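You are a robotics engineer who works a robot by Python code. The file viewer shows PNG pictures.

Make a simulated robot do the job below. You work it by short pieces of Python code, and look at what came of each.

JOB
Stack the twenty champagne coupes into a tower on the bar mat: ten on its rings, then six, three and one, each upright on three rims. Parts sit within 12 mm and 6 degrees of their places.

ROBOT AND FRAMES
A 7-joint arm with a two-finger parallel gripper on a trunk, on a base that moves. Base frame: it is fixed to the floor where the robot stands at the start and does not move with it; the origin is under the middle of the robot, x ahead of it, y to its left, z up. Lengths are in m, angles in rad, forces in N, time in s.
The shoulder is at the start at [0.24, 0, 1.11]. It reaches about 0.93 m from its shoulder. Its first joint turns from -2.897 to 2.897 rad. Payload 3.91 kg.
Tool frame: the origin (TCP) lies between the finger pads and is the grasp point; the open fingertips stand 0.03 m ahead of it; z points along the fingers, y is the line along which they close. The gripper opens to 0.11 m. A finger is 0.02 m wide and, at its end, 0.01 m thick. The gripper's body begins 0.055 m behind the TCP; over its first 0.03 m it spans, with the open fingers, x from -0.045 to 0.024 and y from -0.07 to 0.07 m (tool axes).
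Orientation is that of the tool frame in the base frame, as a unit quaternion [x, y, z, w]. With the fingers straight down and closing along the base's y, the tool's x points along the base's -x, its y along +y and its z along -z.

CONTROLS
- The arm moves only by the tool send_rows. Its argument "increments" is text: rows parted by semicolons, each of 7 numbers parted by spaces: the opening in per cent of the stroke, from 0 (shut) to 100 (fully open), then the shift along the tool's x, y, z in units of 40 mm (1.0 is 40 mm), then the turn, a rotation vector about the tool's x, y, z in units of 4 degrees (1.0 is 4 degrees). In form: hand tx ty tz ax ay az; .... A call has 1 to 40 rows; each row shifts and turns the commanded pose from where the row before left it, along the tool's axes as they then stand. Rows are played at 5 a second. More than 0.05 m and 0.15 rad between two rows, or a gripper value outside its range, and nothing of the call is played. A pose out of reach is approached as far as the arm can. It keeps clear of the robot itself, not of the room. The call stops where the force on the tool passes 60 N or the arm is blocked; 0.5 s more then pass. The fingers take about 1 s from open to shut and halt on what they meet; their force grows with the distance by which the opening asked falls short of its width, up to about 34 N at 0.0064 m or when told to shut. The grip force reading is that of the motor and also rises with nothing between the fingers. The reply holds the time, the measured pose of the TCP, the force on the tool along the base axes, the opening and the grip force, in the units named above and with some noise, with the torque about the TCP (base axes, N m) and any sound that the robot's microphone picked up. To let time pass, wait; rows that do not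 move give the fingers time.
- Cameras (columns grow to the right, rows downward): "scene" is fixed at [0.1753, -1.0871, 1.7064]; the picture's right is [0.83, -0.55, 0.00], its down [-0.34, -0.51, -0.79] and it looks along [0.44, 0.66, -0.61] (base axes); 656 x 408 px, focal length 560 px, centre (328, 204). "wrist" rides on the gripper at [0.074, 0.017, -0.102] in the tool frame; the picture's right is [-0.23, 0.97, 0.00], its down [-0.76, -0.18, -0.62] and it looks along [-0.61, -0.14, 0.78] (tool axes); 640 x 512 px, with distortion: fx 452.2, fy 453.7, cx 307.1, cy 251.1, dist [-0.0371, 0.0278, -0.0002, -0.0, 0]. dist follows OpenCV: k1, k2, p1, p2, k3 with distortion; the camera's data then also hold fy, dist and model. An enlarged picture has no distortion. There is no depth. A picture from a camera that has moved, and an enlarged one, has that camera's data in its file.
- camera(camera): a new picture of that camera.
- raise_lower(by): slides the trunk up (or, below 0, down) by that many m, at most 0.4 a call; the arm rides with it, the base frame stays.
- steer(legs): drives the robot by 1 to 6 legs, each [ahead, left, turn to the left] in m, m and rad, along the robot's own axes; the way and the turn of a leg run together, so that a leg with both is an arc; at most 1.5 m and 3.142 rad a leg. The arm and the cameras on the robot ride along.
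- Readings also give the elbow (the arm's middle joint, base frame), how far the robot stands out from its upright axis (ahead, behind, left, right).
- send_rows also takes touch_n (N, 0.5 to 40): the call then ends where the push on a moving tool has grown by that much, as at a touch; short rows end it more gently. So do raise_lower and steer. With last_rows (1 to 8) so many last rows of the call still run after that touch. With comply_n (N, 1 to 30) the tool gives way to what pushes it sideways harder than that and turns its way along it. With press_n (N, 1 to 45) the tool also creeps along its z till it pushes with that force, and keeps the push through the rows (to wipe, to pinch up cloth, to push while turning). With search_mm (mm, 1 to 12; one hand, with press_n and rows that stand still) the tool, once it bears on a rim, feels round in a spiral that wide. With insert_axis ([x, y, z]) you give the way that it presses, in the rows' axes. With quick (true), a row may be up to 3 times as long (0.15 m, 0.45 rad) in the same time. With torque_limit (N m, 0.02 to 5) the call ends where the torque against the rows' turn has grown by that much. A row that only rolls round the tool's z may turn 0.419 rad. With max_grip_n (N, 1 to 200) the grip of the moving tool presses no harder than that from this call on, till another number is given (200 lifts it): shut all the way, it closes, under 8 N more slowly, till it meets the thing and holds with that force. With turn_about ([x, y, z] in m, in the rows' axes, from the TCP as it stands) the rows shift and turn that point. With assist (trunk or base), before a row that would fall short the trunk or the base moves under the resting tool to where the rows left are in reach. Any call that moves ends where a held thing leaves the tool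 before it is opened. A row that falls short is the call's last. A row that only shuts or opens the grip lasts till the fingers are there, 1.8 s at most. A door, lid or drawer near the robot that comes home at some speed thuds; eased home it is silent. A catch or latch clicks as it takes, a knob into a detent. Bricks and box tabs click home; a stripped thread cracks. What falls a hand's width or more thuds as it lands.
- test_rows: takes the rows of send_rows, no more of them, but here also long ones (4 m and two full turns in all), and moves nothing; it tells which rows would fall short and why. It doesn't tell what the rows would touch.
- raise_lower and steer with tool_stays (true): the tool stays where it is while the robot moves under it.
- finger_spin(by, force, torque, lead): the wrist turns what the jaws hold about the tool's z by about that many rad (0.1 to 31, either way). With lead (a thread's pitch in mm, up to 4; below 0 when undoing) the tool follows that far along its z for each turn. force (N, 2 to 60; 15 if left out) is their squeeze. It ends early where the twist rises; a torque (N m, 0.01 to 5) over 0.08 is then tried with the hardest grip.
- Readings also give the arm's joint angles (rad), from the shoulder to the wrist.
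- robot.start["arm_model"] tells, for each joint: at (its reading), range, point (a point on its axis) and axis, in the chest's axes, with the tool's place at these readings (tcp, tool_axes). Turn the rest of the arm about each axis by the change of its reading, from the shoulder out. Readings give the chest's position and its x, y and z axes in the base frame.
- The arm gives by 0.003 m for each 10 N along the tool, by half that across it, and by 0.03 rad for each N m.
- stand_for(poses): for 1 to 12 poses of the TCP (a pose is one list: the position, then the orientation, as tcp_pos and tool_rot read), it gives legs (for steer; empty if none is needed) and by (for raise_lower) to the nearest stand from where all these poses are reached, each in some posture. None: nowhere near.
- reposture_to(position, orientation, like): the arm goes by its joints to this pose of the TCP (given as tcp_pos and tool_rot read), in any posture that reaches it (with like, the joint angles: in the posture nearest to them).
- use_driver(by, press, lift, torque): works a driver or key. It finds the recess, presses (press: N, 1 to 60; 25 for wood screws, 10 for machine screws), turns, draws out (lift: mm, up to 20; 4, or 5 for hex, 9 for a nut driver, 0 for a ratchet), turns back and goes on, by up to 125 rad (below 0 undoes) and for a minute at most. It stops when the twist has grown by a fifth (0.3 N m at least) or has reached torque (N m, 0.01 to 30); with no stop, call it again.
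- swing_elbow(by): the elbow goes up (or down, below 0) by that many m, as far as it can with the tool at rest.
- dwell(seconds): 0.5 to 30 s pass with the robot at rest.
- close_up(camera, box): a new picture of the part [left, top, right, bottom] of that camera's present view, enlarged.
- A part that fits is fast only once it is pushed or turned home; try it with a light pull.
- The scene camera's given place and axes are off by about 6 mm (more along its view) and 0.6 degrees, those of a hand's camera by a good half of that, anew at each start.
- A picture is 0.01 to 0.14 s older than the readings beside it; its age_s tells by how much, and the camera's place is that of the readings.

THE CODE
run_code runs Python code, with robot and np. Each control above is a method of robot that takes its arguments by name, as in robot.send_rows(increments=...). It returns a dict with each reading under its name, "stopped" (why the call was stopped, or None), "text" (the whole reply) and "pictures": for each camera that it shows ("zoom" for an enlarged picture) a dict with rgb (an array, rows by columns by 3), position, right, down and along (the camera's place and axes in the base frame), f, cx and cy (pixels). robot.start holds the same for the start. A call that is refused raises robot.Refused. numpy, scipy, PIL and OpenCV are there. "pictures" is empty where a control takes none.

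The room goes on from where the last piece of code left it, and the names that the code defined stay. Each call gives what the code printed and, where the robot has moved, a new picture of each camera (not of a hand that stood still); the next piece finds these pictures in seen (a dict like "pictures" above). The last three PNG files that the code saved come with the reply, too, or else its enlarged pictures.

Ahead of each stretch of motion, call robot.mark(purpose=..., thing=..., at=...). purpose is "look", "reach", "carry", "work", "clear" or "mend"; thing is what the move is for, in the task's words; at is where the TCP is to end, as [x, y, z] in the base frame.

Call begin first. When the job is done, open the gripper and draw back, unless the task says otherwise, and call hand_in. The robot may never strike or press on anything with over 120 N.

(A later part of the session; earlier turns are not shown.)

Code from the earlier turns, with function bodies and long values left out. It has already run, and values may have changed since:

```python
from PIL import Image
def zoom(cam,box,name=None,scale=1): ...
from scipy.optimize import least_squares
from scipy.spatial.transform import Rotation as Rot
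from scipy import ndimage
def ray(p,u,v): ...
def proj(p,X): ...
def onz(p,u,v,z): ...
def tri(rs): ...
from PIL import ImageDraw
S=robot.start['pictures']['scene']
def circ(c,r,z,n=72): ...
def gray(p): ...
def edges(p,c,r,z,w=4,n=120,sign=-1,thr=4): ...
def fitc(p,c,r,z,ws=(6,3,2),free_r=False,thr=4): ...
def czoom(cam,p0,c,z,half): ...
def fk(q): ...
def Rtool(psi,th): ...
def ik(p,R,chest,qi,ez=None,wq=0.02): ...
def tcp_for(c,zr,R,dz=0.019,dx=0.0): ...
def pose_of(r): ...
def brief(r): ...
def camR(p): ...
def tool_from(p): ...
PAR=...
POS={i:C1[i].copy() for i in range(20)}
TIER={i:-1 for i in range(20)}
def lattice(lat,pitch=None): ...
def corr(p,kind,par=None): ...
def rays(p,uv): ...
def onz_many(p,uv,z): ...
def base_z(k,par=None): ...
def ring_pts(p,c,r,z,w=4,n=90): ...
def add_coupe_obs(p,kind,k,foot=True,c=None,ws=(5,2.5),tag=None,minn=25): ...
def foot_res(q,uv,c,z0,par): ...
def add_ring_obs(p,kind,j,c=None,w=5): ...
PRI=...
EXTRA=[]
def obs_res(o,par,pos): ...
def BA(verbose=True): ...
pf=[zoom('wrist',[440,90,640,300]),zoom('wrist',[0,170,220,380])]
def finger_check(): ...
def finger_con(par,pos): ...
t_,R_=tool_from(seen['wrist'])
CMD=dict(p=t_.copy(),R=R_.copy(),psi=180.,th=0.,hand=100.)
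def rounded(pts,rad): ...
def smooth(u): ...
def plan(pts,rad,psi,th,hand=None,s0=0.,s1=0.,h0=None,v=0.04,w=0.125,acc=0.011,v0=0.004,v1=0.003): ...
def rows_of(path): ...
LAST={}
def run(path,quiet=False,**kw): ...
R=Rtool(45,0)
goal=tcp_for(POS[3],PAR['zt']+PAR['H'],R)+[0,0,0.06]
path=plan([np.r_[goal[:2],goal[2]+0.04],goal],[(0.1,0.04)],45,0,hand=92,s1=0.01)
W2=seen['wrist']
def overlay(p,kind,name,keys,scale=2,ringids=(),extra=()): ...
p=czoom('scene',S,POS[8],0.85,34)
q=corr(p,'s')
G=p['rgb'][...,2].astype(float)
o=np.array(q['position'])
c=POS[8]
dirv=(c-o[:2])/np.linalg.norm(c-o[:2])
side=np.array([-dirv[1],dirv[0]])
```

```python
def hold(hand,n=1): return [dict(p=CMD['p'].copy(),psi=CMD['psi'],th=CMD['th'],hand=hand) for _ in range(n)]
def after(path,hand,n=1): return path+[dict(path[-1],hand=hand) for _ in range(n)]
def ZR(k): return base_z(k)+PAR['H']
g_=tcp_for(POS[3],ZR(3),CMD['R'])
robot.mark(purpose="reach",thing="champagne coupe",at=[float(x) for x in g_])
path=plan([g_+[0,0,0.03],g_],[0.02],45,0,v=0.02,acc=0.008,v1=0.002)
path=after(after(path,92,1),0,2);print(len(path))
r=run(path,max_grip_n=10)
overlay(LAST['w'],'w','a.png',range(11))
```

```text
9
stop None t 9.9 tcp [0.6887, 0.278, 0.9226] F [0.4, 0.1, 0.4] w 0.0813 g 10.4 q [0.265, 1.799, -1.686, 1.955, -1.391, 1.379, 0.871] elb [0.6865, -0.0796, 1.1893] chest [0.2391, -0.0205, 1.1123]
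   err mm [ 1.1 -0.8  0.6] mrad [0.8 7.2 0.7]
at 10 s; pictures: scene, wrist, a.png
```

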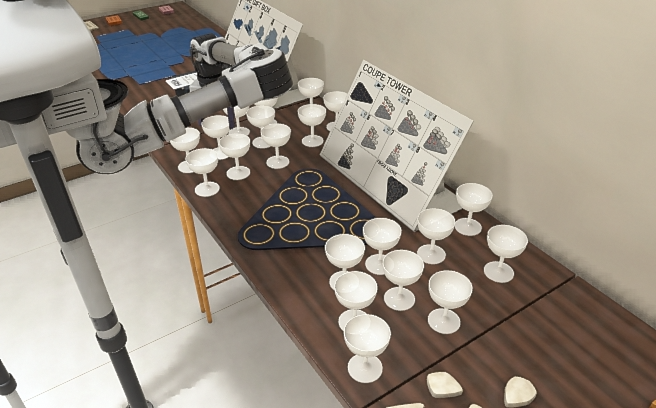

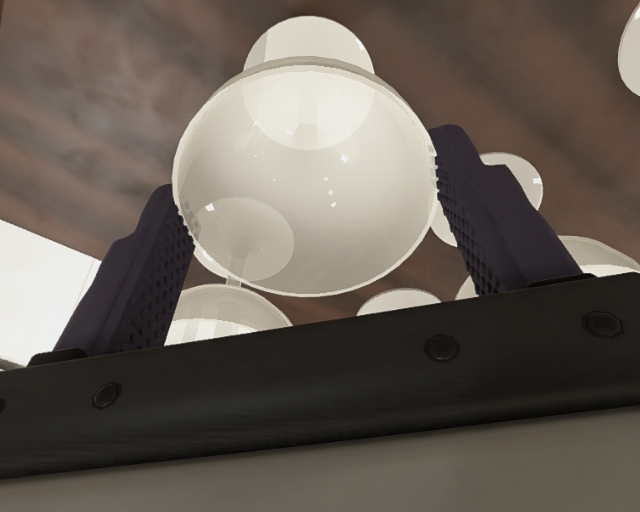

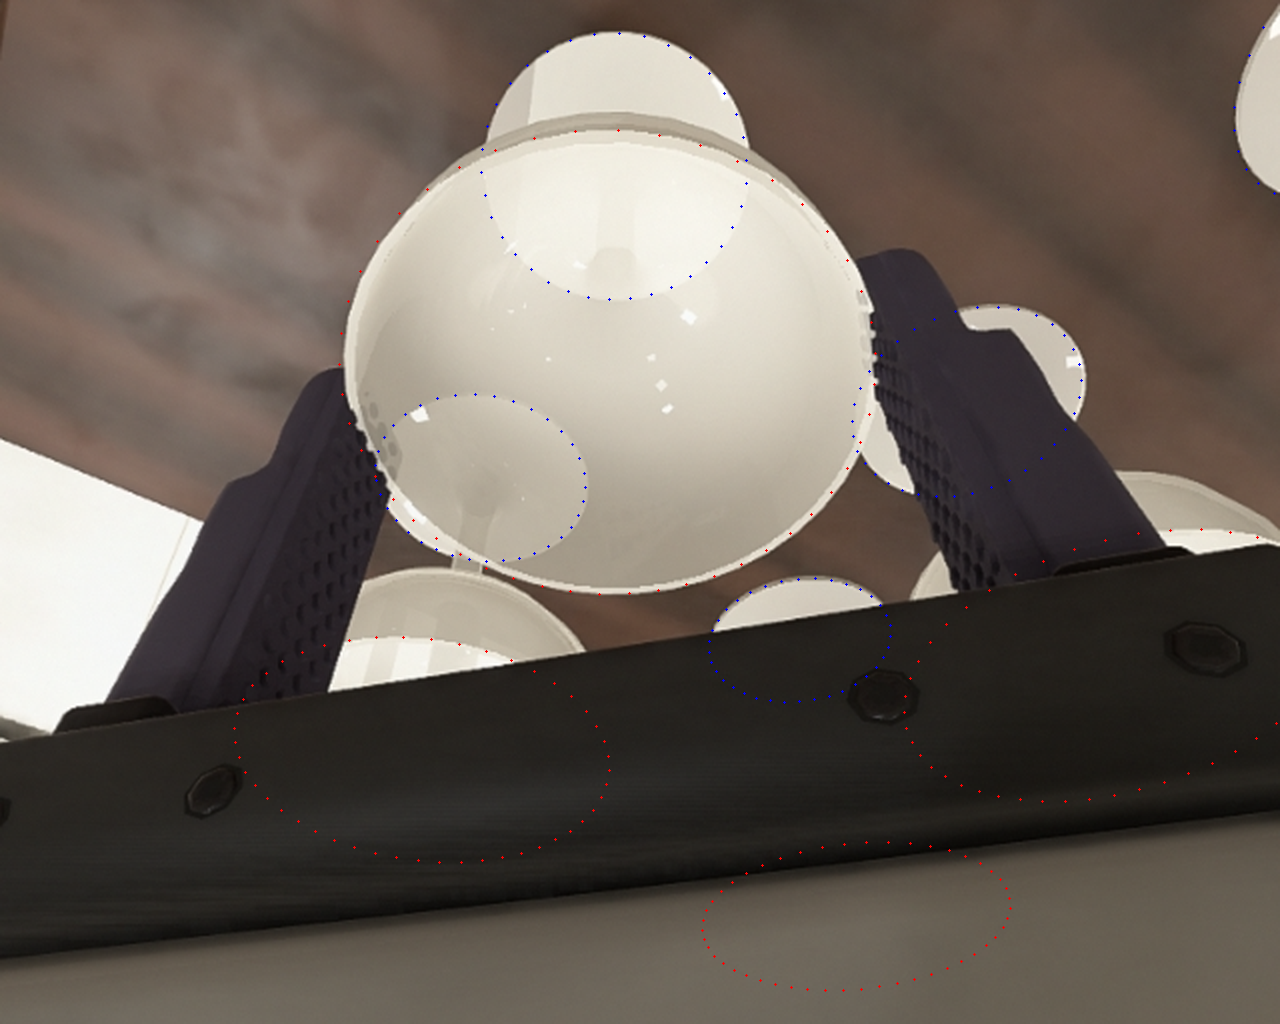

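```python
def circ3(c,ax,r,n=120):
    u=np.cross([0,1.,0],ax);u/=np.linalg.norm(u);v=np.cross(ax,u);a=np.arange(n)*2*np.pi/n
    return c+r*(np.cos(a)[:,None]*u+np.sin(a)[:,None]*v)
def edges3(p,X,w,thr):
    uv=proj(p,X); t=np.roll(uv,-1,0)-np.roll(uv,1,0)
    nn=np.c_[t[:,1],-t[:,0]]; nn/=np.linalg.norm(nn,axis=1)[:,None]
    nn*=np.sign(((uv-uv.mean(0))*nn).sum(1))[:,None]
    s=np.arange(-w,w+.01,.25); G=gray(p); out=[]
    for q,m in zip(uv,nn):
        pts=q+s[:,None]*m
        if pts.min()<1 or pts[:,0].max()>G.shape[1]-2 or pts[:,1].max()>G.shape[0]-2: continue
        v=ndimage.map_coordinates(G,[pts[:,1],pts[:,0]],order=1)
        d=-(v[4:]-v[:-4]); i=d.argmax()
        if d[i]>thr and 0<i<len(d)-1:
            lo=max(0,i-3);hi=min(len(d),i+4); ww=np.clip(d[lo:hi]-d[i]*.5,0,None)
            out.append(q+m*(s[2:-2][lo:hi]*ww).sum()/ww.sum())
    return np.array(out).reshape(-1,2)
def plane_r(q,uv,c,ax):
    d=rays(q,uv);o=np.array(q['position']);X=o+d*(((c-o)@ax)/(d@ax))[:,None]
    return np.linalg.norm(X-c,axis=1)
def axis_of(x): a=np.array([x[3],x[4],1.]);return a/np.linalg.norm(a)
def fit_pose(p,kind,c,ax=(0,0,1),ws=(8,4,2.5),zsig=0.003,tsig=0.05):
    q=corr(p,kind);x=np.r_[c,ax[0]/ax[2],ax[1]/ax[2]];x0=x.copy();H=PAR['H']
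    for w in ws:
        a=axis_of(x);E1=edges3(q,circ3(x[:3],a,PAR['Rr']),w,4);E2=edges3(q,circ3(x[:3]-a*(H-0.001),a,PAR['Rf']+0.0003),w,4)
        def f(x):
            a=axis_of(x)
            r1=plane_r(q,E1,x[:3],a)-PAR['Rr']
            r2=np.minimum(plane_r(q,E2,x[:3]-a*H,a),plane_r(q,E2,x[:3]-a*(H-PAR['tf']),a))-PAR['Rf']
            return np.r_[r1/0.0002,r2/0.0003,(x[2]-x0[2])/zsig*0.7,(x[3:]-x0[3:])/tsig]
        s=least_squares(f,x,loss='cauchy',x_scale=[1e-3]*3+[1e-2]*2);x=s.x
    n1=(abs(s.fun[:len(E1)])<2).sum();n2=(abs(s.fun[len(E1):-3])<2).sum()
    return x[:3],axis_of(x),n1,n2
HELD={}
def inhand(guess=None,show=True,name='a.png',keys=None,ringids=()):
    t,R=LAST['t'],LAST['R']
    if guess is None: c=t+R@HELD['c'];a=R@HELD['a']
    else: c=guess;a=np.array([0,0,1.])
    c,a,n1,n2=fit_pose(LAST['w'],'w',c,a)
    HELD.update(c=R.T@(c-t),a=R.T@a,cw=c,aw=a,foot=c-a*PAR['H'])
    print('held: in tool mm',(HELD['c']*1e3).round(1),'rim',c.round(4),'foot',HELD['foot'].round(4),'tilt deg',np.degrees(a[:2]).round(2),n1,n2)
    if show: overlay(LAST['w'],'w',name,keys if keys is not None else STAND,ringids=ringids,extra=[circ3(c,a,PAR['Rr'],48),circ3(HELD['foot']+a*0.001,a,PAR['Rf'],36)])
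STAND=set(range(20))
STAND.discard(3)
inhand(np.r_[POS[3],ZR(3)],show=False);print(POS[3],ZR(3))
PITCH=0.0885
def slots():
    L=lattice(PAR['lat'],PITCH);out=[(c,0) for c in L]
    rows=[list(L[0:4]),list(L[4:7]),list(L[7:9]),list(L[9:])]
    for t in (1,2,3):
        rows=[[(rows[i][j]+rows[i][j+1]+rows[i+1][j])/3 for j in range(len(rows[i])-1)] for i in range(len(rows)-1)]
        out+=[(c,t) for row in rows for c in row]
    return out
def slot_rim(j): c,t=slots()[j];return np.r_[c,PAR['zt']+PAR['tm']+(t+1)*PAR['H']]
print(np.array([slot_rim(j) for j in range(20)]).round(3))
R=Rtool(45,0);g_=slot_rim(0)-R@HELD['c']+[0,0,0.02]
zt_=CMD['p'][2]+0.15
path=plan([np.r_[CMD['p'][:2],zt_],np.r_[g_[:2],zt_],g_],[(0.045,0.06),(0.06,0.07)],45,0,v=0.036,acc=0.009)
print(len(path));print(robot.test_rows(increments=rows_of(path))['text'])
robot.mark(purpose="carry",thing="champagne coupe",at=[float(x) for x in g_-[0,0,0.02]])
r=run(after(path,0,2))
inhand(ringids=range(10))
```

```text
held: in tool mm [-0.2 -0.5 19.6] rim [0.6889 0.2783 0.9027] foot [0.689  0.2784 0.798 ] tilt deg [-0.05 -0.09] 102 112
[0.68846188 0.27886945] 0.9026024629391489
[[ 0.837  0.02   0.907]
 [ 0.838 -0.069  0.907]
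 [ 0.839 -0.157  0.907]
 [ 0.84  -0.246  0.907]
 [ 0.761 -0.025  0.907]
 [ 0.762 -0.114  0.907]
 [ 0.763 -0.202  0.907]
 [ 0.684 -0.071  0.907]
 [ 0.685 -0.159  0.907]
 [ 0.608 -0.116  0.907]
 [ 0.812 -0.025  1.011]
 [ 0.813 -0.113  1.011]
 [ 0.814 -0.202  1.011]
 [ 0.735 -0.07   1.011]
 [ 0.736 -0.159  1.011]
 [ 0.659 -0.115  1.011]
 [ 0.787 -0.069  1.116]
 [ 0.788 -0.158  1.116]
 [ 0.71  -0.115  1.116]
 [ 0.762 -0.114  1.221]]
22
every row is in reach
stop None t 14.8 tcp [0.8375, 0.0188, 0.9464] F [-0.4, 0.0, -1.0] w 0.0813 g 9.3 q [0.826, 1.681, -1.555, 1.803, -1.461, 1.562, 0.19] elb [0.6083, -0.2581, 1.1542] chest [0.2392, -0.0205, 1.1119]
   err mm [ 1.8 -0.2  0. ] mrad [-1.   0.9  1.1]
held: in tool mm [-0.2 -0.6 19.6] rim [0.8384 0.0194 0.9266] foot [0.8393 0.0194 0.8219] tilt deg [-0.49  0.01] 106 90
at 15 s; pictures: scene, wrist, a.png
```

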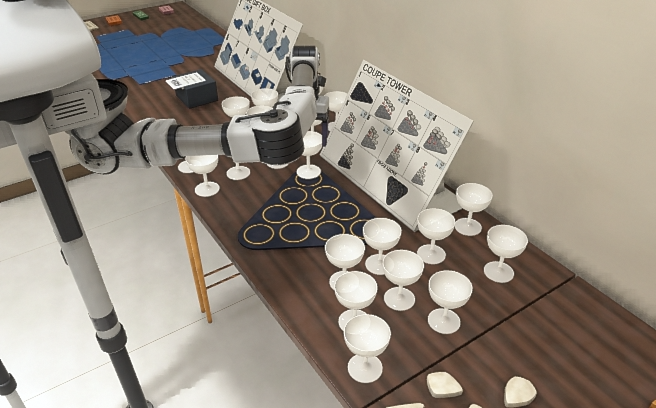

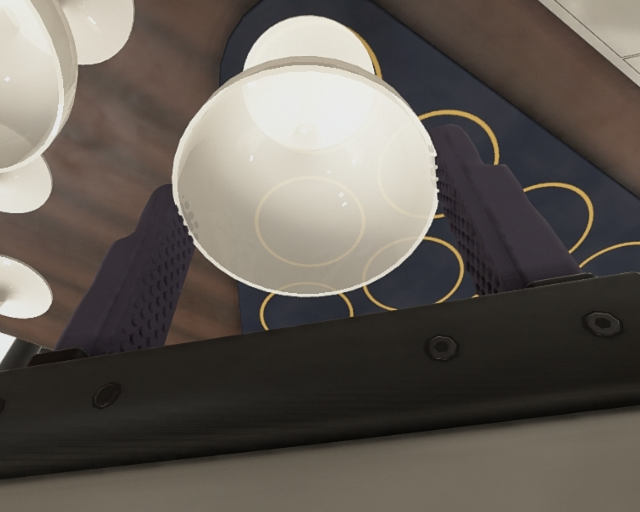

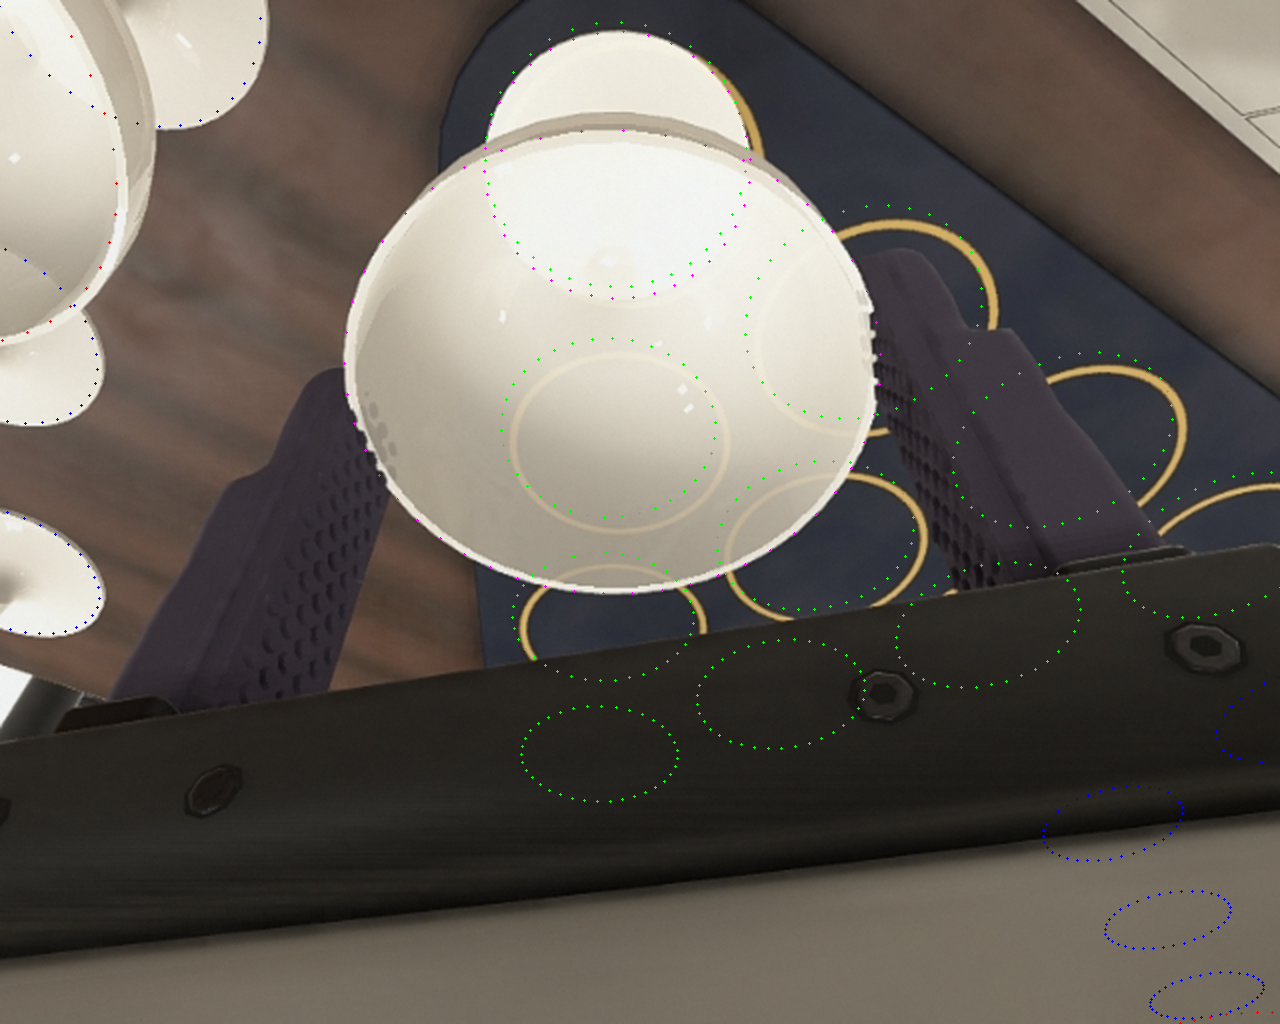

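```python
W3=LAST['w'];PRI['tm']=(0.006,0.005)
L=lattice(PAR['lat']);q=corr(W3,'w')
for j in range(10):
    o=add_ring_obs(W3,'w',j,c=L[j]+[-0.003,-0.006],w=7);print(j,o,None if o[0] is None else ((o[0]-L[j])*1e3).round(1))
BA();inhand(ringids=range(10))
print(np.array([slot_rim(j) for j in range(1)]).round(4))
```

```text
0 (None, 0) None
1 (array([ 0.83456476, -0.07650274]), np.int64(29)) [-1.9 -7. ]
2 (array([ 0.83567289, -0.16435858]), np.int64(37)) [-1.8 -7.6]
3 (array([ 0.83660243, -0.25192509]), np.int64(17)) [-1.9 -8. ]
4 (None, 0) None
5 (array([ 0.75874995, -0.12150477]), np.int64(41)) [-2.8 -7.5]
6 (None, 0) None
7 (array([ 0.68224886, -0.07794463]), np.int64(24)) [-3.3 -6.7]
8 (None, 0) None
9 (None, 0) None
cost 40.4 nobs 71
dw [ 0.6  0.1 -1.4  1.4 -1.3 -7.7] [0.3 0.3 0.4 0.9 0.9 0.9]
ds [ 12.6   0.6   6.9  -1.9 -13.   -3.3] [1.8 1.1 1.8 0.6 1.2 0.8]
lat [ 0.8359 -0.1182  0.0133  0.0871] [0.2 0.4 1.4 0.1]
{'zt': (np.float64(0.7972), np.float64(0.5)), 'H': (np.float64(0.1051), np.float64(0.2)), 'Rr': (np.float64(0.0421), np.float64(0.0)), 'Rf': (np.float64(0.0331), np.float64(0.1)), 'tf': (np.float64(0.002), np.float64(0.2)), 'tm': (np.float64(0.0076), np.float64(0.3)), 'rr': (np.float64(0.0351), np.float64(0.1))}
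held: in tool mm [-0.  -0.5 19.5] rim [0.8385 0.0195 0.9267] foot [0.8395 0.0195 0.8216] tilt deg [-0.51  0.01] 106 90
[[0.8353 0.0146 0.9099]]
at 15 s; pictures: a.png
```

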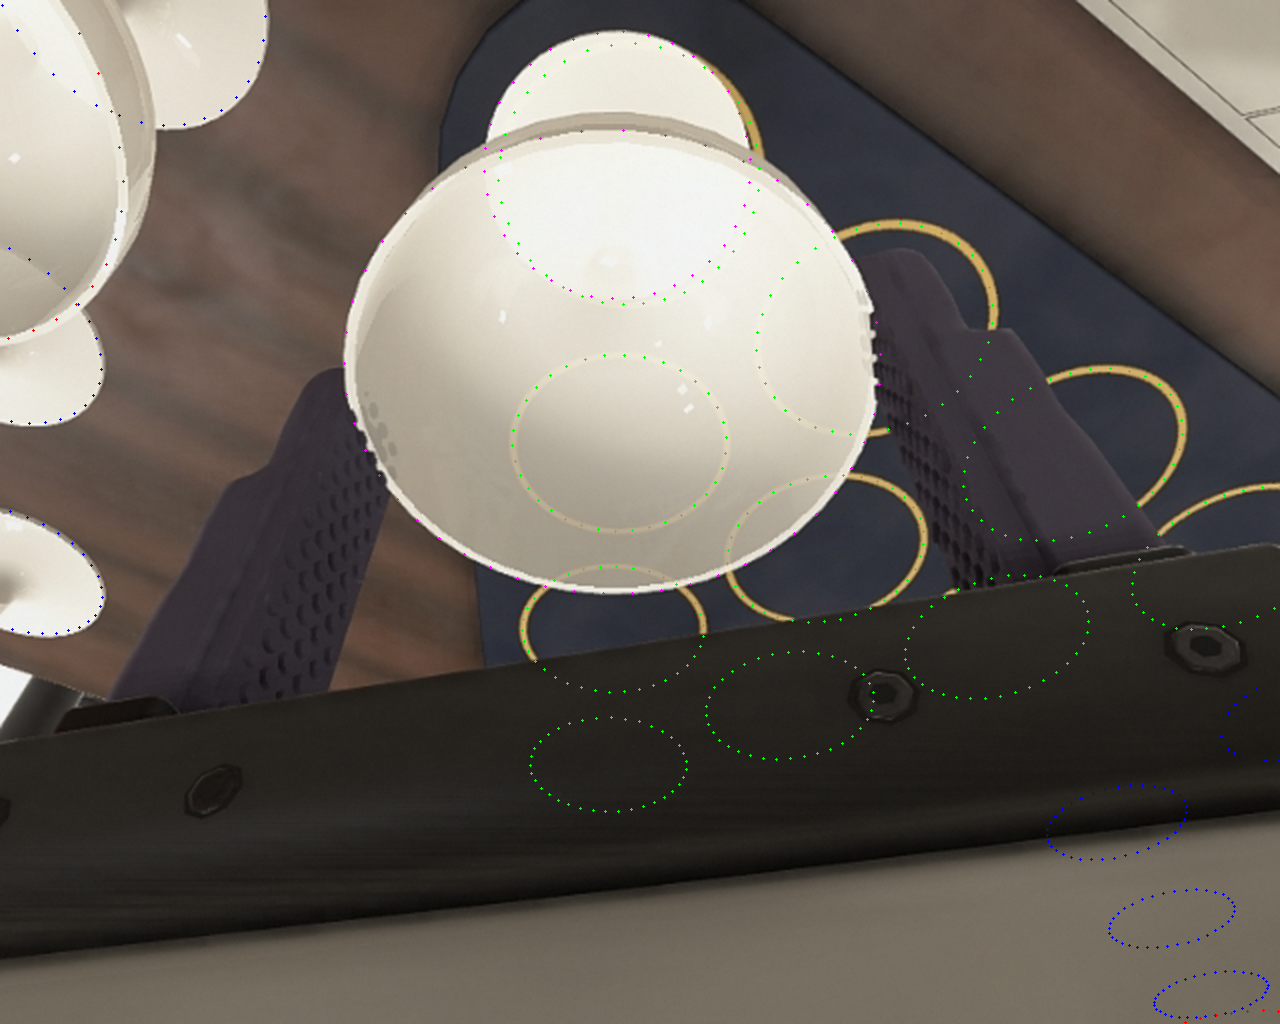

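```python
def down_goal(j,dz=-0.0004,shift=(0,0)):
    s=slot_rim(j);cur=(HELD['cw']+HELD['foot'])/2
    return CMD['p']+np.r_[s[:2]+shift-cur[:2],s[2]-HELD['cw'][2]+dz]
g_=down_goal(0);print(g_-CMD['p'])
robot.mark(purpose="carry",thing="champagne coupe",at=[float(x) for x in g_])
path=plan([g_+[0,0,0.007],g_],[0.005],CMD['psi'],CMD['th'],v=0.008,acc=0.003,v0=0.003,v1=0.001);print(len(path))
r=run(after(path,0,2));print(r['text'])
inhand(ringids=range(10))
```

```text
[-0.0036682  -0.00497933 -0.01714418]
5
stop None t 16.3 tcp [0.8346, 0.0141, 0.9299] F [0.7, 0.9, 0.0] w 0.0813 g 10.1 q [0.843, 1.662, -1.581, 1.82, -1.485, 1.539, 0.188] elb [0.6049, -0.2645, 1.1442] chest [0.2391, -0.0205, 1.1119]
   err mm [ 0.  -1.1 -0.1] mrad [0.5 0.3 2.1]
t: 16.3
tcp_pos: [0.8346, 0.0141, 0.9299]
tool_rot: [0.924, 0.384, 0.0, 0.001]
force: [0.7, 0.9, 0.0]
mean force: [0.09, -0.1, -0.61]
moment: [0.06, 0.02, -0.01]
width: 0.0813
grip_force: 10.1
joint angles: [0.843, 1.662, -1.581, 1.82, -1.485, 1.539, 0.188]
elbow: [0.6049, -0.2645, 1.1442]
joints allow a turn about the tool's z of: [2.967, -3.142]
trunk travel left (down, up): [-0.625, 0.057]
robot x, y, heading: [0.0971, -0.0181, -0.005]
stands out: [0.826, 0.34, 0.34, 0.34]
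chest position: [0.2391, -0.0205, 1.1119]
chest axes: [[1.0, 0.0, 0.0], [0.0, 1.0, 0.0], [0.0, 0.0, 1.0]]
held: in tool mm [-0.  -0.5 19.5] rim [0.8331 0.0137 0.9094] foot [0.8342 0.0139 0.8043] tilt deg [-0.6  -0.13] 107 86
at 16 s; pictures: scene, wrist, a.png
```

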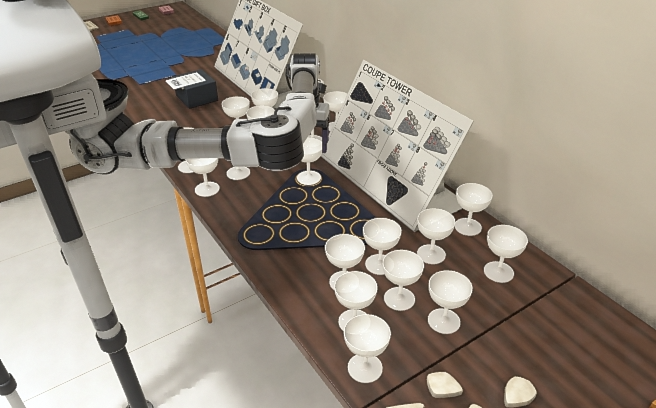

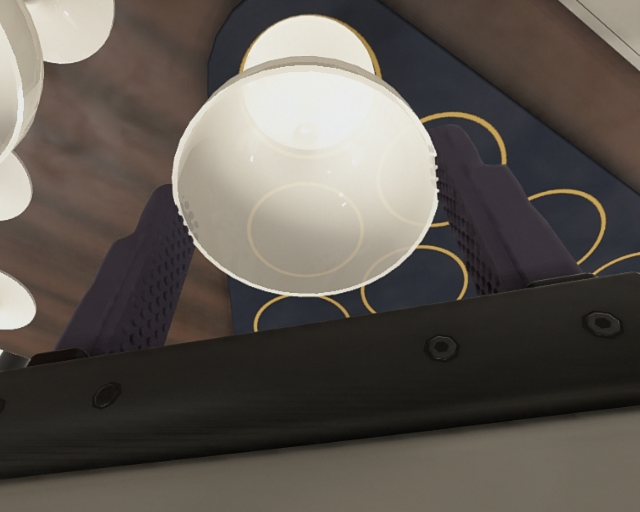

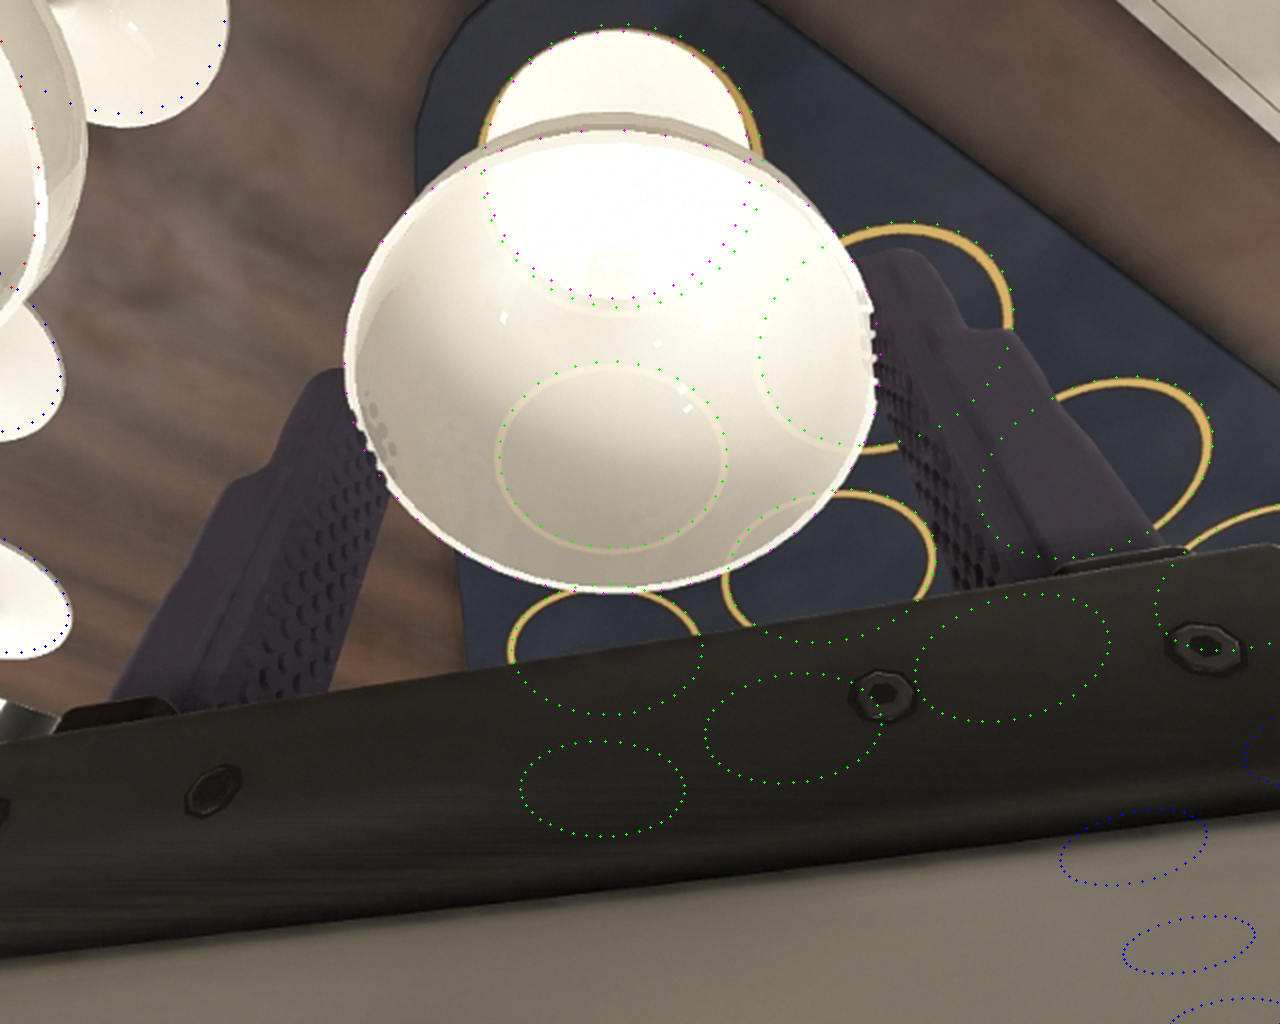

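```python
def refresh():
    pw=robot.camera(camera='wrist')['pictures']['wrist'];LAST['w']=pw;t,R=tool_from(pw);LAST['t']=t;LAST['R']=R
    print('   err mm',((t-CMD['p'])*1e3).round(1),'mrad',(Rot.from_matrix(R@CMD['R'].T).as_rotvec()*1e3).round(1),'age',pw['age_s'])
print(LAST['w']['age_s']);refresh();inhand(show=False)
W4=LAST['w'];L=lattice(PAR['lat'])
for j in range(10):
    o=add_ring_obs(W4,'w',j,w=5);print(j,o[1],None if o[0] is None else ((o[0]-L[j])*1e3).round(1))
BA();inhand(show=False);print(slot_rim(0))
path=[dict(p=CMD['p']+[0,0,-0.0005*i],psi=45,th=0,hand=0) for i in (1,2)]
r=run(after(path,0,2));print(r['mean force']);inhand(show=False)
```

```text
0.023
   err mm [ 0.  -1.1 -0.1] mrad [0.5 0.3 2.1] age 0.023
held: in tool mm [-0.  -0.5 19.5] rim [0.8331 0.0137 0.9094] foot [0.8343 0.0139 0.8043] tilt deg [-0.62 -0.12] 107 87
0 0 None
1 0 None
2 12 [-2.5  0.2]
3 0 None
4 0 None
5 0 None
6 0 None
7 20 [-1.6 -0.5]
8 0 None
9 0 None
cost 44.8 nobs 73
dw [ 0.6  0.1 -1.4  1.4 -1.3 -7.6] [0.3 0.3 0.4 0.9 0.9 0.9]
ds [ 12.7   0.5   7.   -1.9 -13.1  -3.3] [1.7 1.1 1.8 0.6 1.2 0.8]
lat [ 0.8359 -0.1182  0.0134  0.0871] [0.2 0.4 1.4 0.1]
{'zt': (np.float64(0.7972), np.float64(0.5)), 'H': (np.float64(0.1051), np.float64(0.2)), 'Rr': (np.float64(0.0421), np.float64(0.0)), 'Rf': (np.float64(0.0331), np.float64(0.1)), 'tf': (np.float64(0.002), np.float64(0.2)), 'tm': (np.float64(0.0076), np.float64(0.3)), 'rr': (np.float64(0.0351), np.float64(0.1))}
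held: in tool mm [-0.  -0.6 19.5] rim [0.8331 0.0137 0.9094] foot [0.8343 0.0139 0.8043] tilt deg [-0.62 -0.11] 107 87
[0.83528725 0.01456635 0.90996289]
stop None t 17.2 tcp [0.8347, 0.0142, 0.9298] F [0.5, 0.4, 2.5] w 0.0813 g 10.2 q [0.843, 1.662, -1.581, 1.82, -1.485, 1.539, 0.188] elb [0.6049, -0.2645, 1.1442] chest [0.239, -0.0205, 1.1119]
   err mm [ 0.2 -1.   0.8] mrad [0.4 0.7 2.1]
[0.78, 0.47, 2.26]
held: in tool mm [-0.  -0.6 19.5] rim [0.8333 0.0138 0.9093] foot [0.8342 0.0139 0.8042] tilt deg [-0.53 -0.08] 107 87
at 17 s; pictures: scene, wrist
```

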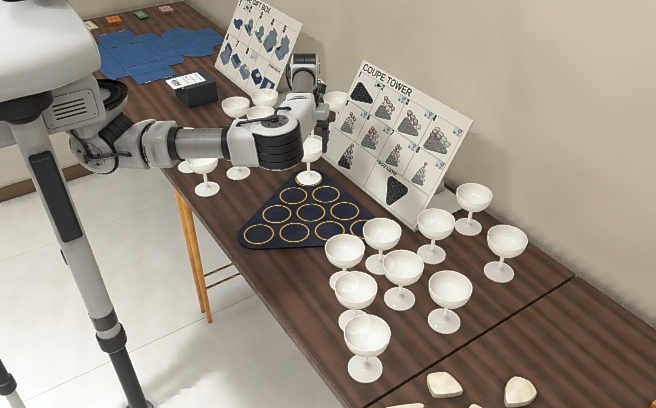

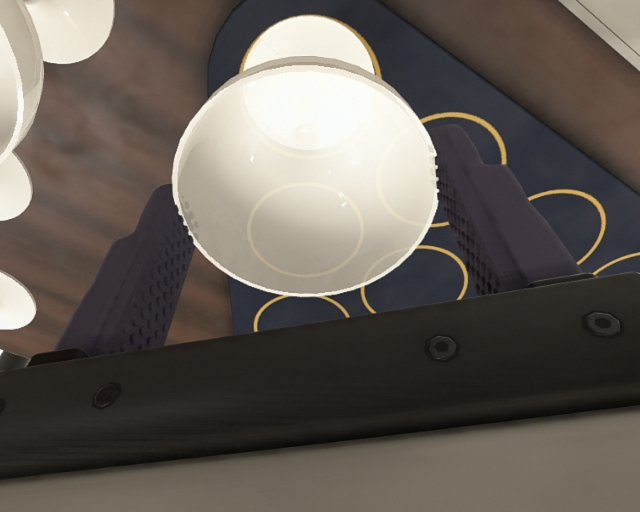

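```python
Sc=corr(S,'s');zt=PAR['zt']
bl=onz(Sc,319.5,156,zt);br=onz(Sc,415,231,zt)
def ony(uv,y): o,d=ray(Sc,*uv);return o+d*(y-o[1])/d[1]
tl=ony((363,60),bl[1]);tr=ony((473,120),br[1]);gb=onz(Sc,254,105,zt);gt=ony((303,24),gb[1])
print(bl.round(3),br.round(3),tl.round(3),tr.round(3),gb.round(3),gt.round(3),onz(Sc,576,277,zt).round(3),onz(Sc,321,97,zt).round(3))
from scipy.spatial import cKDTree
def quad(a,b,c,d,n=60): u=np.linspace(0,1,n)[:,None,None];v=np.linspace(0,1,n)[None,:,None];return ((a*(1-u)+b*u)*(1-v)+(c*(1-u)+d*u)*v).reshape(-1,3)
ENV=cKDTree(np.r_[quad(bl,br,tl,tr),quad(gb,gb+[0,.42,0],gt,gt+[0,.42,0]),quad(np.array([1.14,-.7,.8]),np.array([1.14,.6,.8]),np.array([1.14,-.7,1.5]),np.array([1.14,.6,1.5]),120)])
def box(x,y,z,n=(5,5,5)):
    return np.array([[a,b,c] for a in np.linspace(*x,n[0]) for b in np.linspace(*y,n[1]) for c in np.linspace(*z,n[2])])
def finger_pts(wd):
    out=[]
    for s in (1,-1):
        out+=[box((-.01,.01),(s*wd/2,s*(wd/2+.0105)),(0.012,.03),(5,3,7)),box((-.011,.011),(s*wd/2,s*(wd/2+.016)),(-.055,0.012),(3,3,12))]
    return np.concatenate(out)
BODY=np.r_[box((-.045,.024),(-.075,.075),(-.085,-.055),(6,11,3)),box((-.06,.045),(-.055,.055),(-.25,-.085),(6,6,8)),box((.05,.10),(-.008,.042),(-.14,-.08),(3,3,3))]
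PROF=np.array([[0,.042],[.01,.041],[.02,.0385],[.03,.033],[.04,.02],[.047,.005],[.095,.005],[.101,.025],[.103,.033],[.105,.033]])
def d_coupe(X,c,zr):
    r=np.linalg.norm(X[:,:2]-c,axis=1);h=zr-X[:,2];rp=np.interp(h,PROF[:,0],PROF[:,1])
    dv=np.maximum(np.maximum(-h,h-.105),0);dr=r-rp
    return np.where(dv>0,np.hypot(np.maximum(dr,0),dv),dr)
def coupe_pts(c,a): return np.concatenate([circ3(c-a*h,a,r,36) for h,r in PROF])
def check(path,held=False,skip=(),wd=None):
    best={}
    def upd(n,v,i,k):
        if n not in best or v<best[n][0]: best[n]=(round(float(v),4),i,k)
    prev=CMD
    for i,w in enumerate(path):
        for f in (0.33,0.66,1):
            p=prev['p']*(1-f)+w['p']*f;R=Rtool(prev['psi']*(1-f)+w['psi']*f,prev['th']*(1-f)+w['th']*f)
            width=wd or (0.083 if w['hand']==0 else w['hand']*0.0011)
            sets=dict(finger=finger_pts(width)@R.T+p,body=BODY@R.T+p)
            if held: sets['held']=coupe_pts(p+R@HELD['c'],R@HELD['a'])
            for n,X in sets.items():
                upd(n+'-env',ENV.query(X)[0].min(),i,None)
                for k in STAND:
                    if k in skip or np.linalg.norm(POS[k]-p[:2])>0.3: continue
                    if n=='held' and TIER[k]>=0 and ZR(k)<HELD.get('zsup',0)+0.01 and i>=len(path)-4: continue
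                    upd(n,d_coupe(X,POS[k],ZR(k)).min(),i,k)
        prev=w
    return best
def pick_clear(k,psi,th,wd=0.099,dx=0):
    R=Rtool(psi,th);p=tcp_for(POS[k],ZR(k),R,dx=dx);X=finger_pts(wd)@R.T+p;B=BODY@R.T+p
    return min([d_coupe(X,POS[m],ZR(m)).min() for m in STAND if m!=k]+[1]),ENV.query(np.r_[X,B])[0].min()
for k,th in ((8,0),(10,40),(9,40),(7,20)):
    print(k,POS[k].round(3),[(ps,*np.round(pick_clear(k,ps,th),3).tolist()) for ps in (0,15,30,45,60)])
```

```text
[0.927 0.101 0.797] [ 0.942 -0.318  0.797] [1.075 0.101 1.062] [ 1.083 -0.318  1.065] [0.912 0.495 0.797] [1.116 0.495 1.037] [ 1.141 -0.64   0.797] [1.135 0.419 0.797]
8 [0.955 0.187] [(0, 0.059, 0.029), (15, 0.063, 0.026), (30, 0.051, 0.026), (45, 0.045, 0.032), (60, 0.03, 0.028)]
10 [1.065 0.217] [(0, 0.022, 0.041), (15, 0.026, 0.022), (30, 0.028, 0.001), (45, 0.032, 0.004), (60, 0.02, 0.004)]
9 [1.049 0.346] [(0, 0.025, 0.076), (15, 0.022, 0.061), (30, 0.022, 0.048), (45, 0.027, 0.038), (60, 0.038, 0.032)]
7 [0.887 0.359] [(0, 0.017, 0.105), (15, 0.031, 0.113), (30, 0.032, 0.124), (45, 0.017, 0.136), (60, 0.003, 0.148)]
at 17 s; pictures: none, as the robot has not moved
```

```python
def fresh():
    pw=robot.camera(camera='wrist')['pictures']['wrist'];LAST['w']=pw;LAST['t'],LAST['R']=tool_from(pw)
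def release(k,j,hand=88):
    robot.mark(purpose="clear",thing="champagne coupe",at=[float(x) for x in CMD['p']])
    r=run(hold(hand,2),quiet=True);fresh()
    n=100+j;TIER[n]=slots()[j][1];c,a,n1,n2=fit_pose(LAST['w'],'w',HELD['cw'],ws=(6,3,2.5))
    POS[n]=c[:2].copy();STAND.add(n)
    print('released w',r['width'],'F',r.get('mean force'),'rim-slot mm',((c-slot_rim(j))*1e3).round(1),'tilt',np.degrees(a[:2]).round(2),n1,n2)
def top_z(): return max(ZR(k) for k in STAND)
def reach_path(k,psi,th,dx=0,hover=0,hand=90,zc=None):
    R=Rtool(psi,th);g=tcp_for(POS[k],ZR(k),R,dx=dx)+[0,0,hover]
    p0=CMD['p'];z=zc or max(p0[2]+0.055,g[2]-hover+0.075)
    pts=[np.r_[p0[:2],z],np.r_[g[:2],max(g[2]+0.02,min(z,g[2]-hover+0.11))],g]
    return plan(pts,[(z-p0[2]-0.016,0.06),(0.07,max(pts[1][2]-g[2]+hover-0.022,0.01))],psi,th,hand=hand,s0=0.03,s1=max(0.035-hover,0.005),h0=0.03,v=0.042,acc=0.011,v0=0.003,v1=0.002),g+[0,0,-hover]
def safe(path,**kw):
    c=check(path,**kw);t=robot.test_rows(increments=rows_of(path))['text'];print(len(path),'rows',c,t)
    assert t.startswith('every row'),t
    return c
def do_reach(k,psi,th,dx=0,hover=0,hand=90,zc=None,minc=0.004):
    path,g=reach_path(k,psi,th,dx,hover,hand,zc);c=safe(path)
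    assert min(v[0] for v in c.values())>minc,c
    robot.mark(purpose="reach",thing="champagne coupe",at=[float(x) for x in g])
    run(path);fresh();return look_at(k)
def look_at(k,name='a.png'):
    c,a,n1,n2=fit_pose(LAST['w'],'w',np.r_[POS[k],ZR(k)],ws=(12,6,2.5),tsig=0.01)
    print('seen',k,'rim-model mm',((c-np.r_[POS[k],ZR(k)])*1e3).round(1),'in tool',(LAST['R'].T@(c-LAST['t'])*1e3).round(1),'tilt',np.degrees(a[:2]).round(2),n1,n2)
    LAST['c']=c;LAST['n']=(n1,n2)
    return c
release(3,0)
do_reach(8,30,15,hover=0.03,minc=0.003)
overlay(LAST['w'],'w','a.png',STAND,ringids=range(10))
```

```text
released w 0.0975 F [0.49, 0.06, 1.08] rim-slot mm [-0.7  0.5 -0.6] tilt [-0.07 -0.11] 119 81
14 rows {'finger-env': (0.0335, 13, None), 'finger': (0.0061, 0, 100), 'body-env': (0.0495, 13, None), 'body': (0.0756, 0, 100)} every row is in reach
stop None t 21.6 tcp [0.9519, 0.1851, 0.9513] F [0.2, 0.2, 0.0] w 0.0992 g 0.1 q [0.4, 1.655, -1.574, 1.403, -1.609, 1.349, 0.496] elb [0.683, -0.1255, 1.1456] chest [0.2391, -0.0205, 1.1125]
   err mm [ 0.4  0.3 -0.8] mrad [ 1.7  1.  -2.3]
seen 8 rim-model mm [-0.6 -2.2 -0.3] in tool [-9.7  1.8 46.9] tilt [-0.15 -0.01] 120 76
at 22 s; pictures: scene, wrist, a.png
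```

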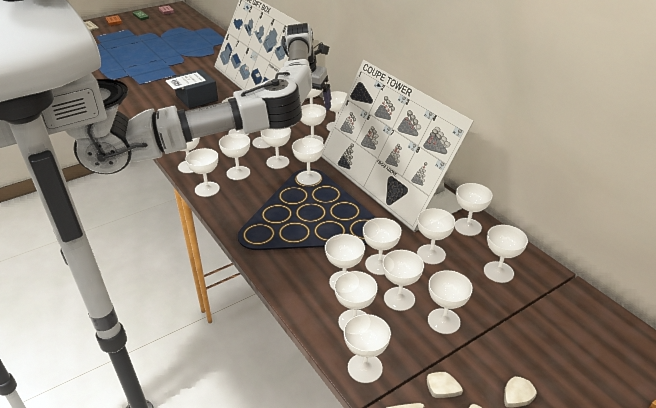

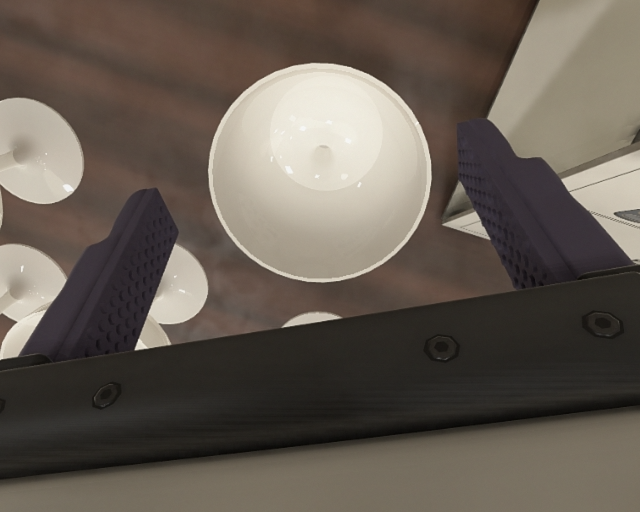

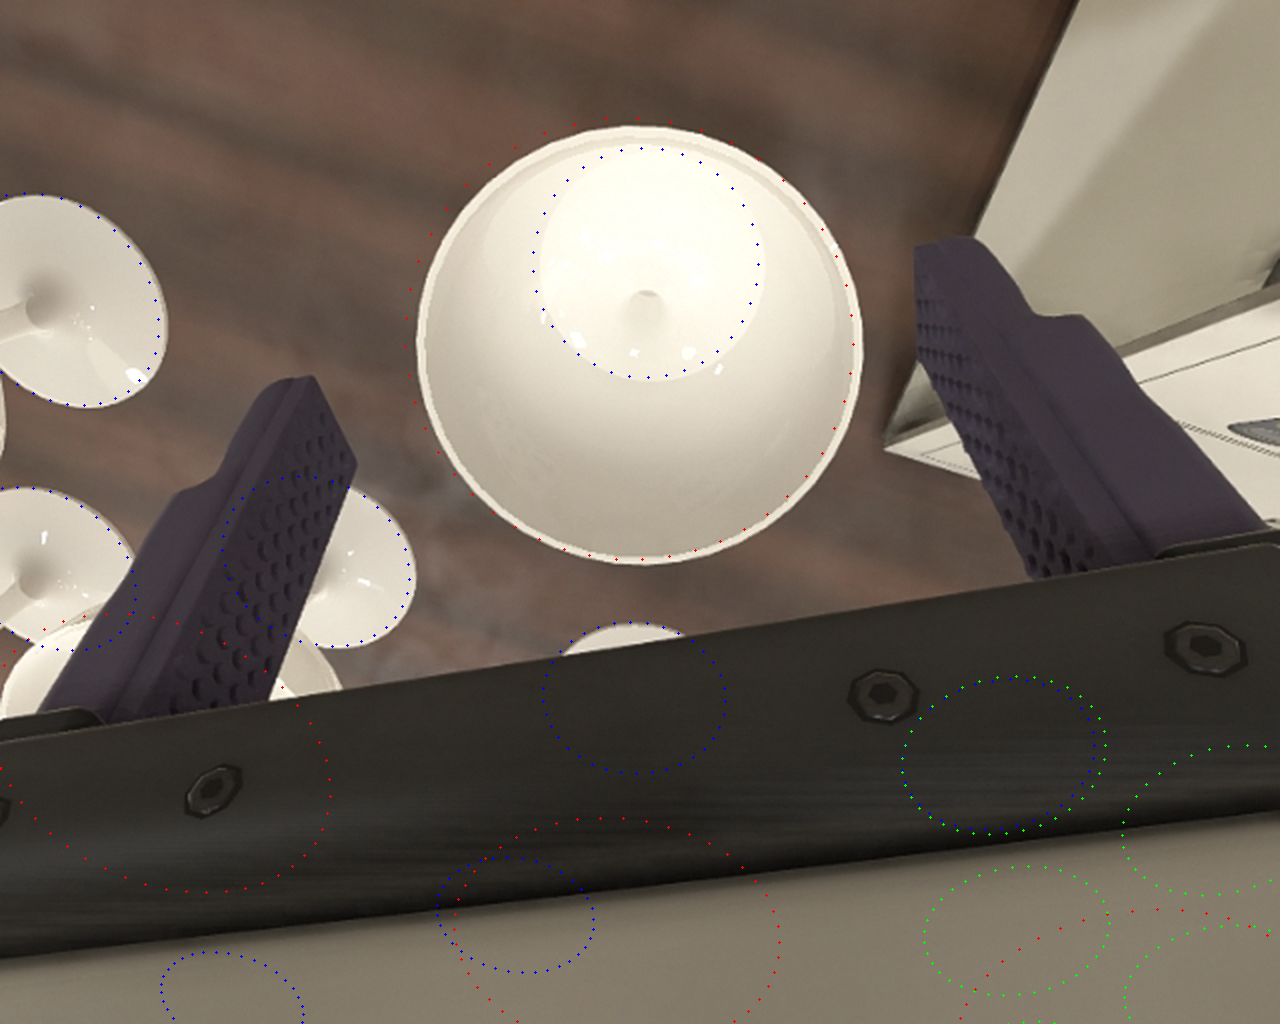

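```python
print(add_coupe_obs(LAST['w'],'w',8,c=LAST['c'][:2]))
def scene_meas(n,add=True):
    p=czoom('scene',corr(S,'s'),POS[n],ZR(n)-0.05,42)
    c,a,n1,n2=fit_pose(p,'s',np.r_[POS[n],ZR(n)],ws=(6,3,2),zsig=0.0005,tsig=0.02)
    print('scene',n,'rim-model',((c-np.r_[POS[n],ZR(n)])*1e3).round(1),'tilt',np.degrees(a[:2]).round(2),n1,n2)
    return p,c
p,c=scene_meas(100)
BA()
def do_grasp(k,dx=0,c=None,f=10):
    c=LAST['c'] if c is None else c
    R=CMD['R'];want=tcp_for(c[:2],ZR(k),R,dx=dx);d=want-LAST['t']
    g=CMD['p']+d;path=[]
    if np.linalg.norm(d)>0.012: path=after(plan([g+[0,0,0.012],g],[0.01],CMD['psi'],CMD['th'],v=0.014,acc=0.006,v1=0.002),CMD['hand'],1)
    elif abs(d@R[:,1])>0.0017 or np.linalg.norm(d)>0.003: path=after([dict(p=g,psi=CMD['psi'],th=CMD['th'],hand=CMD['hand'])],CMD['hand'],1)
    else: g=CMD['p']
    robot.mark(purpose="reach",thing="champagne coupe",at=[float(x) for x in g])
    r=run(after(path,0,2) if path else hold(0,2),quiet=True,max_grip_n=f);fresh()
    print('grasp w',r['width'],'g',r['grip_force'],'F',r.get('mean force'),'corr',(d*1e3).round(1))
    STAND.discard(k);inhand(np.r_[c[:2],ZR(k)],show=False)
    assert 0.079<r['width']<0.085
def carry_path(j,psi,hover=0.025,off=(0,0),via=None):
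    th=CMD['th'];R=Rtool(psi,th);s=slot_rim(j);g=s-R@HELD['c']+[off[0],off[1],hover];p0=CMD['p']
    dzt=g[2]-hover-s[2]      # TCP above the rim
    z0=PAR['zt']+2*PAR['H']+dzt+0.045
    tier=slots()[j][1]
    z1=s[2]+PAR['H']+dzt+0.04 if any(TIER[k]==tier for k in STAND) else max(z0,s[2]+dzt+0.05)
    if via is None: pts=[np.r_[p0[:2],z0],np.r_[g[:2],z1],g];rad=[(0.045,0.06),(0.06,0.04)]
    else: pts=[np.r_[p0[:2],via[0]],np.r_[g[:2],via[1]],g];rad=[via[2],via[3]]
    HELD['zsup']=s[2]-PAR['H']
    return plan(pts,rad,psi,th,s0=0.08,s1=0.06,v=0.038,acc=0.009,v0=0.003,v1=0.002),g-[off[0],off[1],hover]
def do_carry(j,psi,hover=0.025,off=(0,0),via=None,minc=0.004):
    path,g=carry_path(j,psi,hover,off,via);c=safe(path,held=True)
    assert min(v[0] for v in c.values())>minc,c
    robot.mark(purpose="carry",thing="champagne coupe",at=[float(x) for x in g])
    r=run(path);fresh();inhand(ringids=range(10))
do_grasp(8)
do_carry(1,50)
```

```text
(array([0.95447879, 0.18462901]), 120, 0)
scene 100 rim-model [ 1.6 -0.7  0.1] tilt [-0.02 -0.  ] 114 109
cost 51.6 nobs 74
dw [ 0.8  0.1 -1.1  2.1 -2.4 -6.1] [0.3 0.3 0.4 0.9 1.  0.9]
ds [ 10.1   0.9   4.6  -2.6 -11.4  -1.3] [1.3 1.  1.2 0.6 0.8 0.5]
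lat [ 0.8354 -0.1188  0.0105  0.0873] [0.2 0.2 1.1 0.1]
{'zt': (np.float64(0.7966), np.float64(0.5)), 'H': (np.float64(0.1053), np.float64(0.2)), 'Rr': (np.float64(0.0421), np.float64(0.0)), 'Rf': (np.float64(0.0331), np.float64(0.1)), 'tf': (np.float64(0.002), np.float64(0.2)), 'tm': (np.float64(0.0072), np.float64(0.2)), 'rr': (np.float64(0.0352), np.float64(0.1))}
grasp w 0.083 g 7.7 F [-0.05, 0.05, -0.04] corr [ -1.   -2.5 -29.6]
held: in tool mm [-0.5 -0.5 19.7] rim [0.9541 0.1856 0.9021] foot [0.9544 0.1859 0.7969] tilt deg [-0.18 -0.14] 120 72
21 rows {'finger-env': (0.0316, 0, None), 'finger': (0.0223, 20, 100), 'body-env': (0.0376, 0, None), 'body': (0.0653, 0, 5), 'held-env': (0.0469, 0, None), 'held': (0.0104, 20, 100)} every row is in reach
stop None t 29.3 tcp [0.8355, -0.0792, 0.9535] F [-0.2, 0.0, -1.2] w 0.083 g 6.9 q [1.155, 1.536, -1.436, 1.902, -1.522, 1.456, -0.129] elb [0.5168, -0.3357, 1.1019] chest [0.2391, -0.0199, 1.109]
   err mm [ 0.6  0.3 -0.6] mrad [-1.2  8.2  2.7]
held: in tool mm [-0.5 -0.5 19.7] rim [ 0.8365 -0.0743  0.9334] foot [ 0.8363 -0.0742  0.8282] tilt deg [ 0.14 -0.04] 119 85
at 29 s; pictures: scene, wrist, a.png
```

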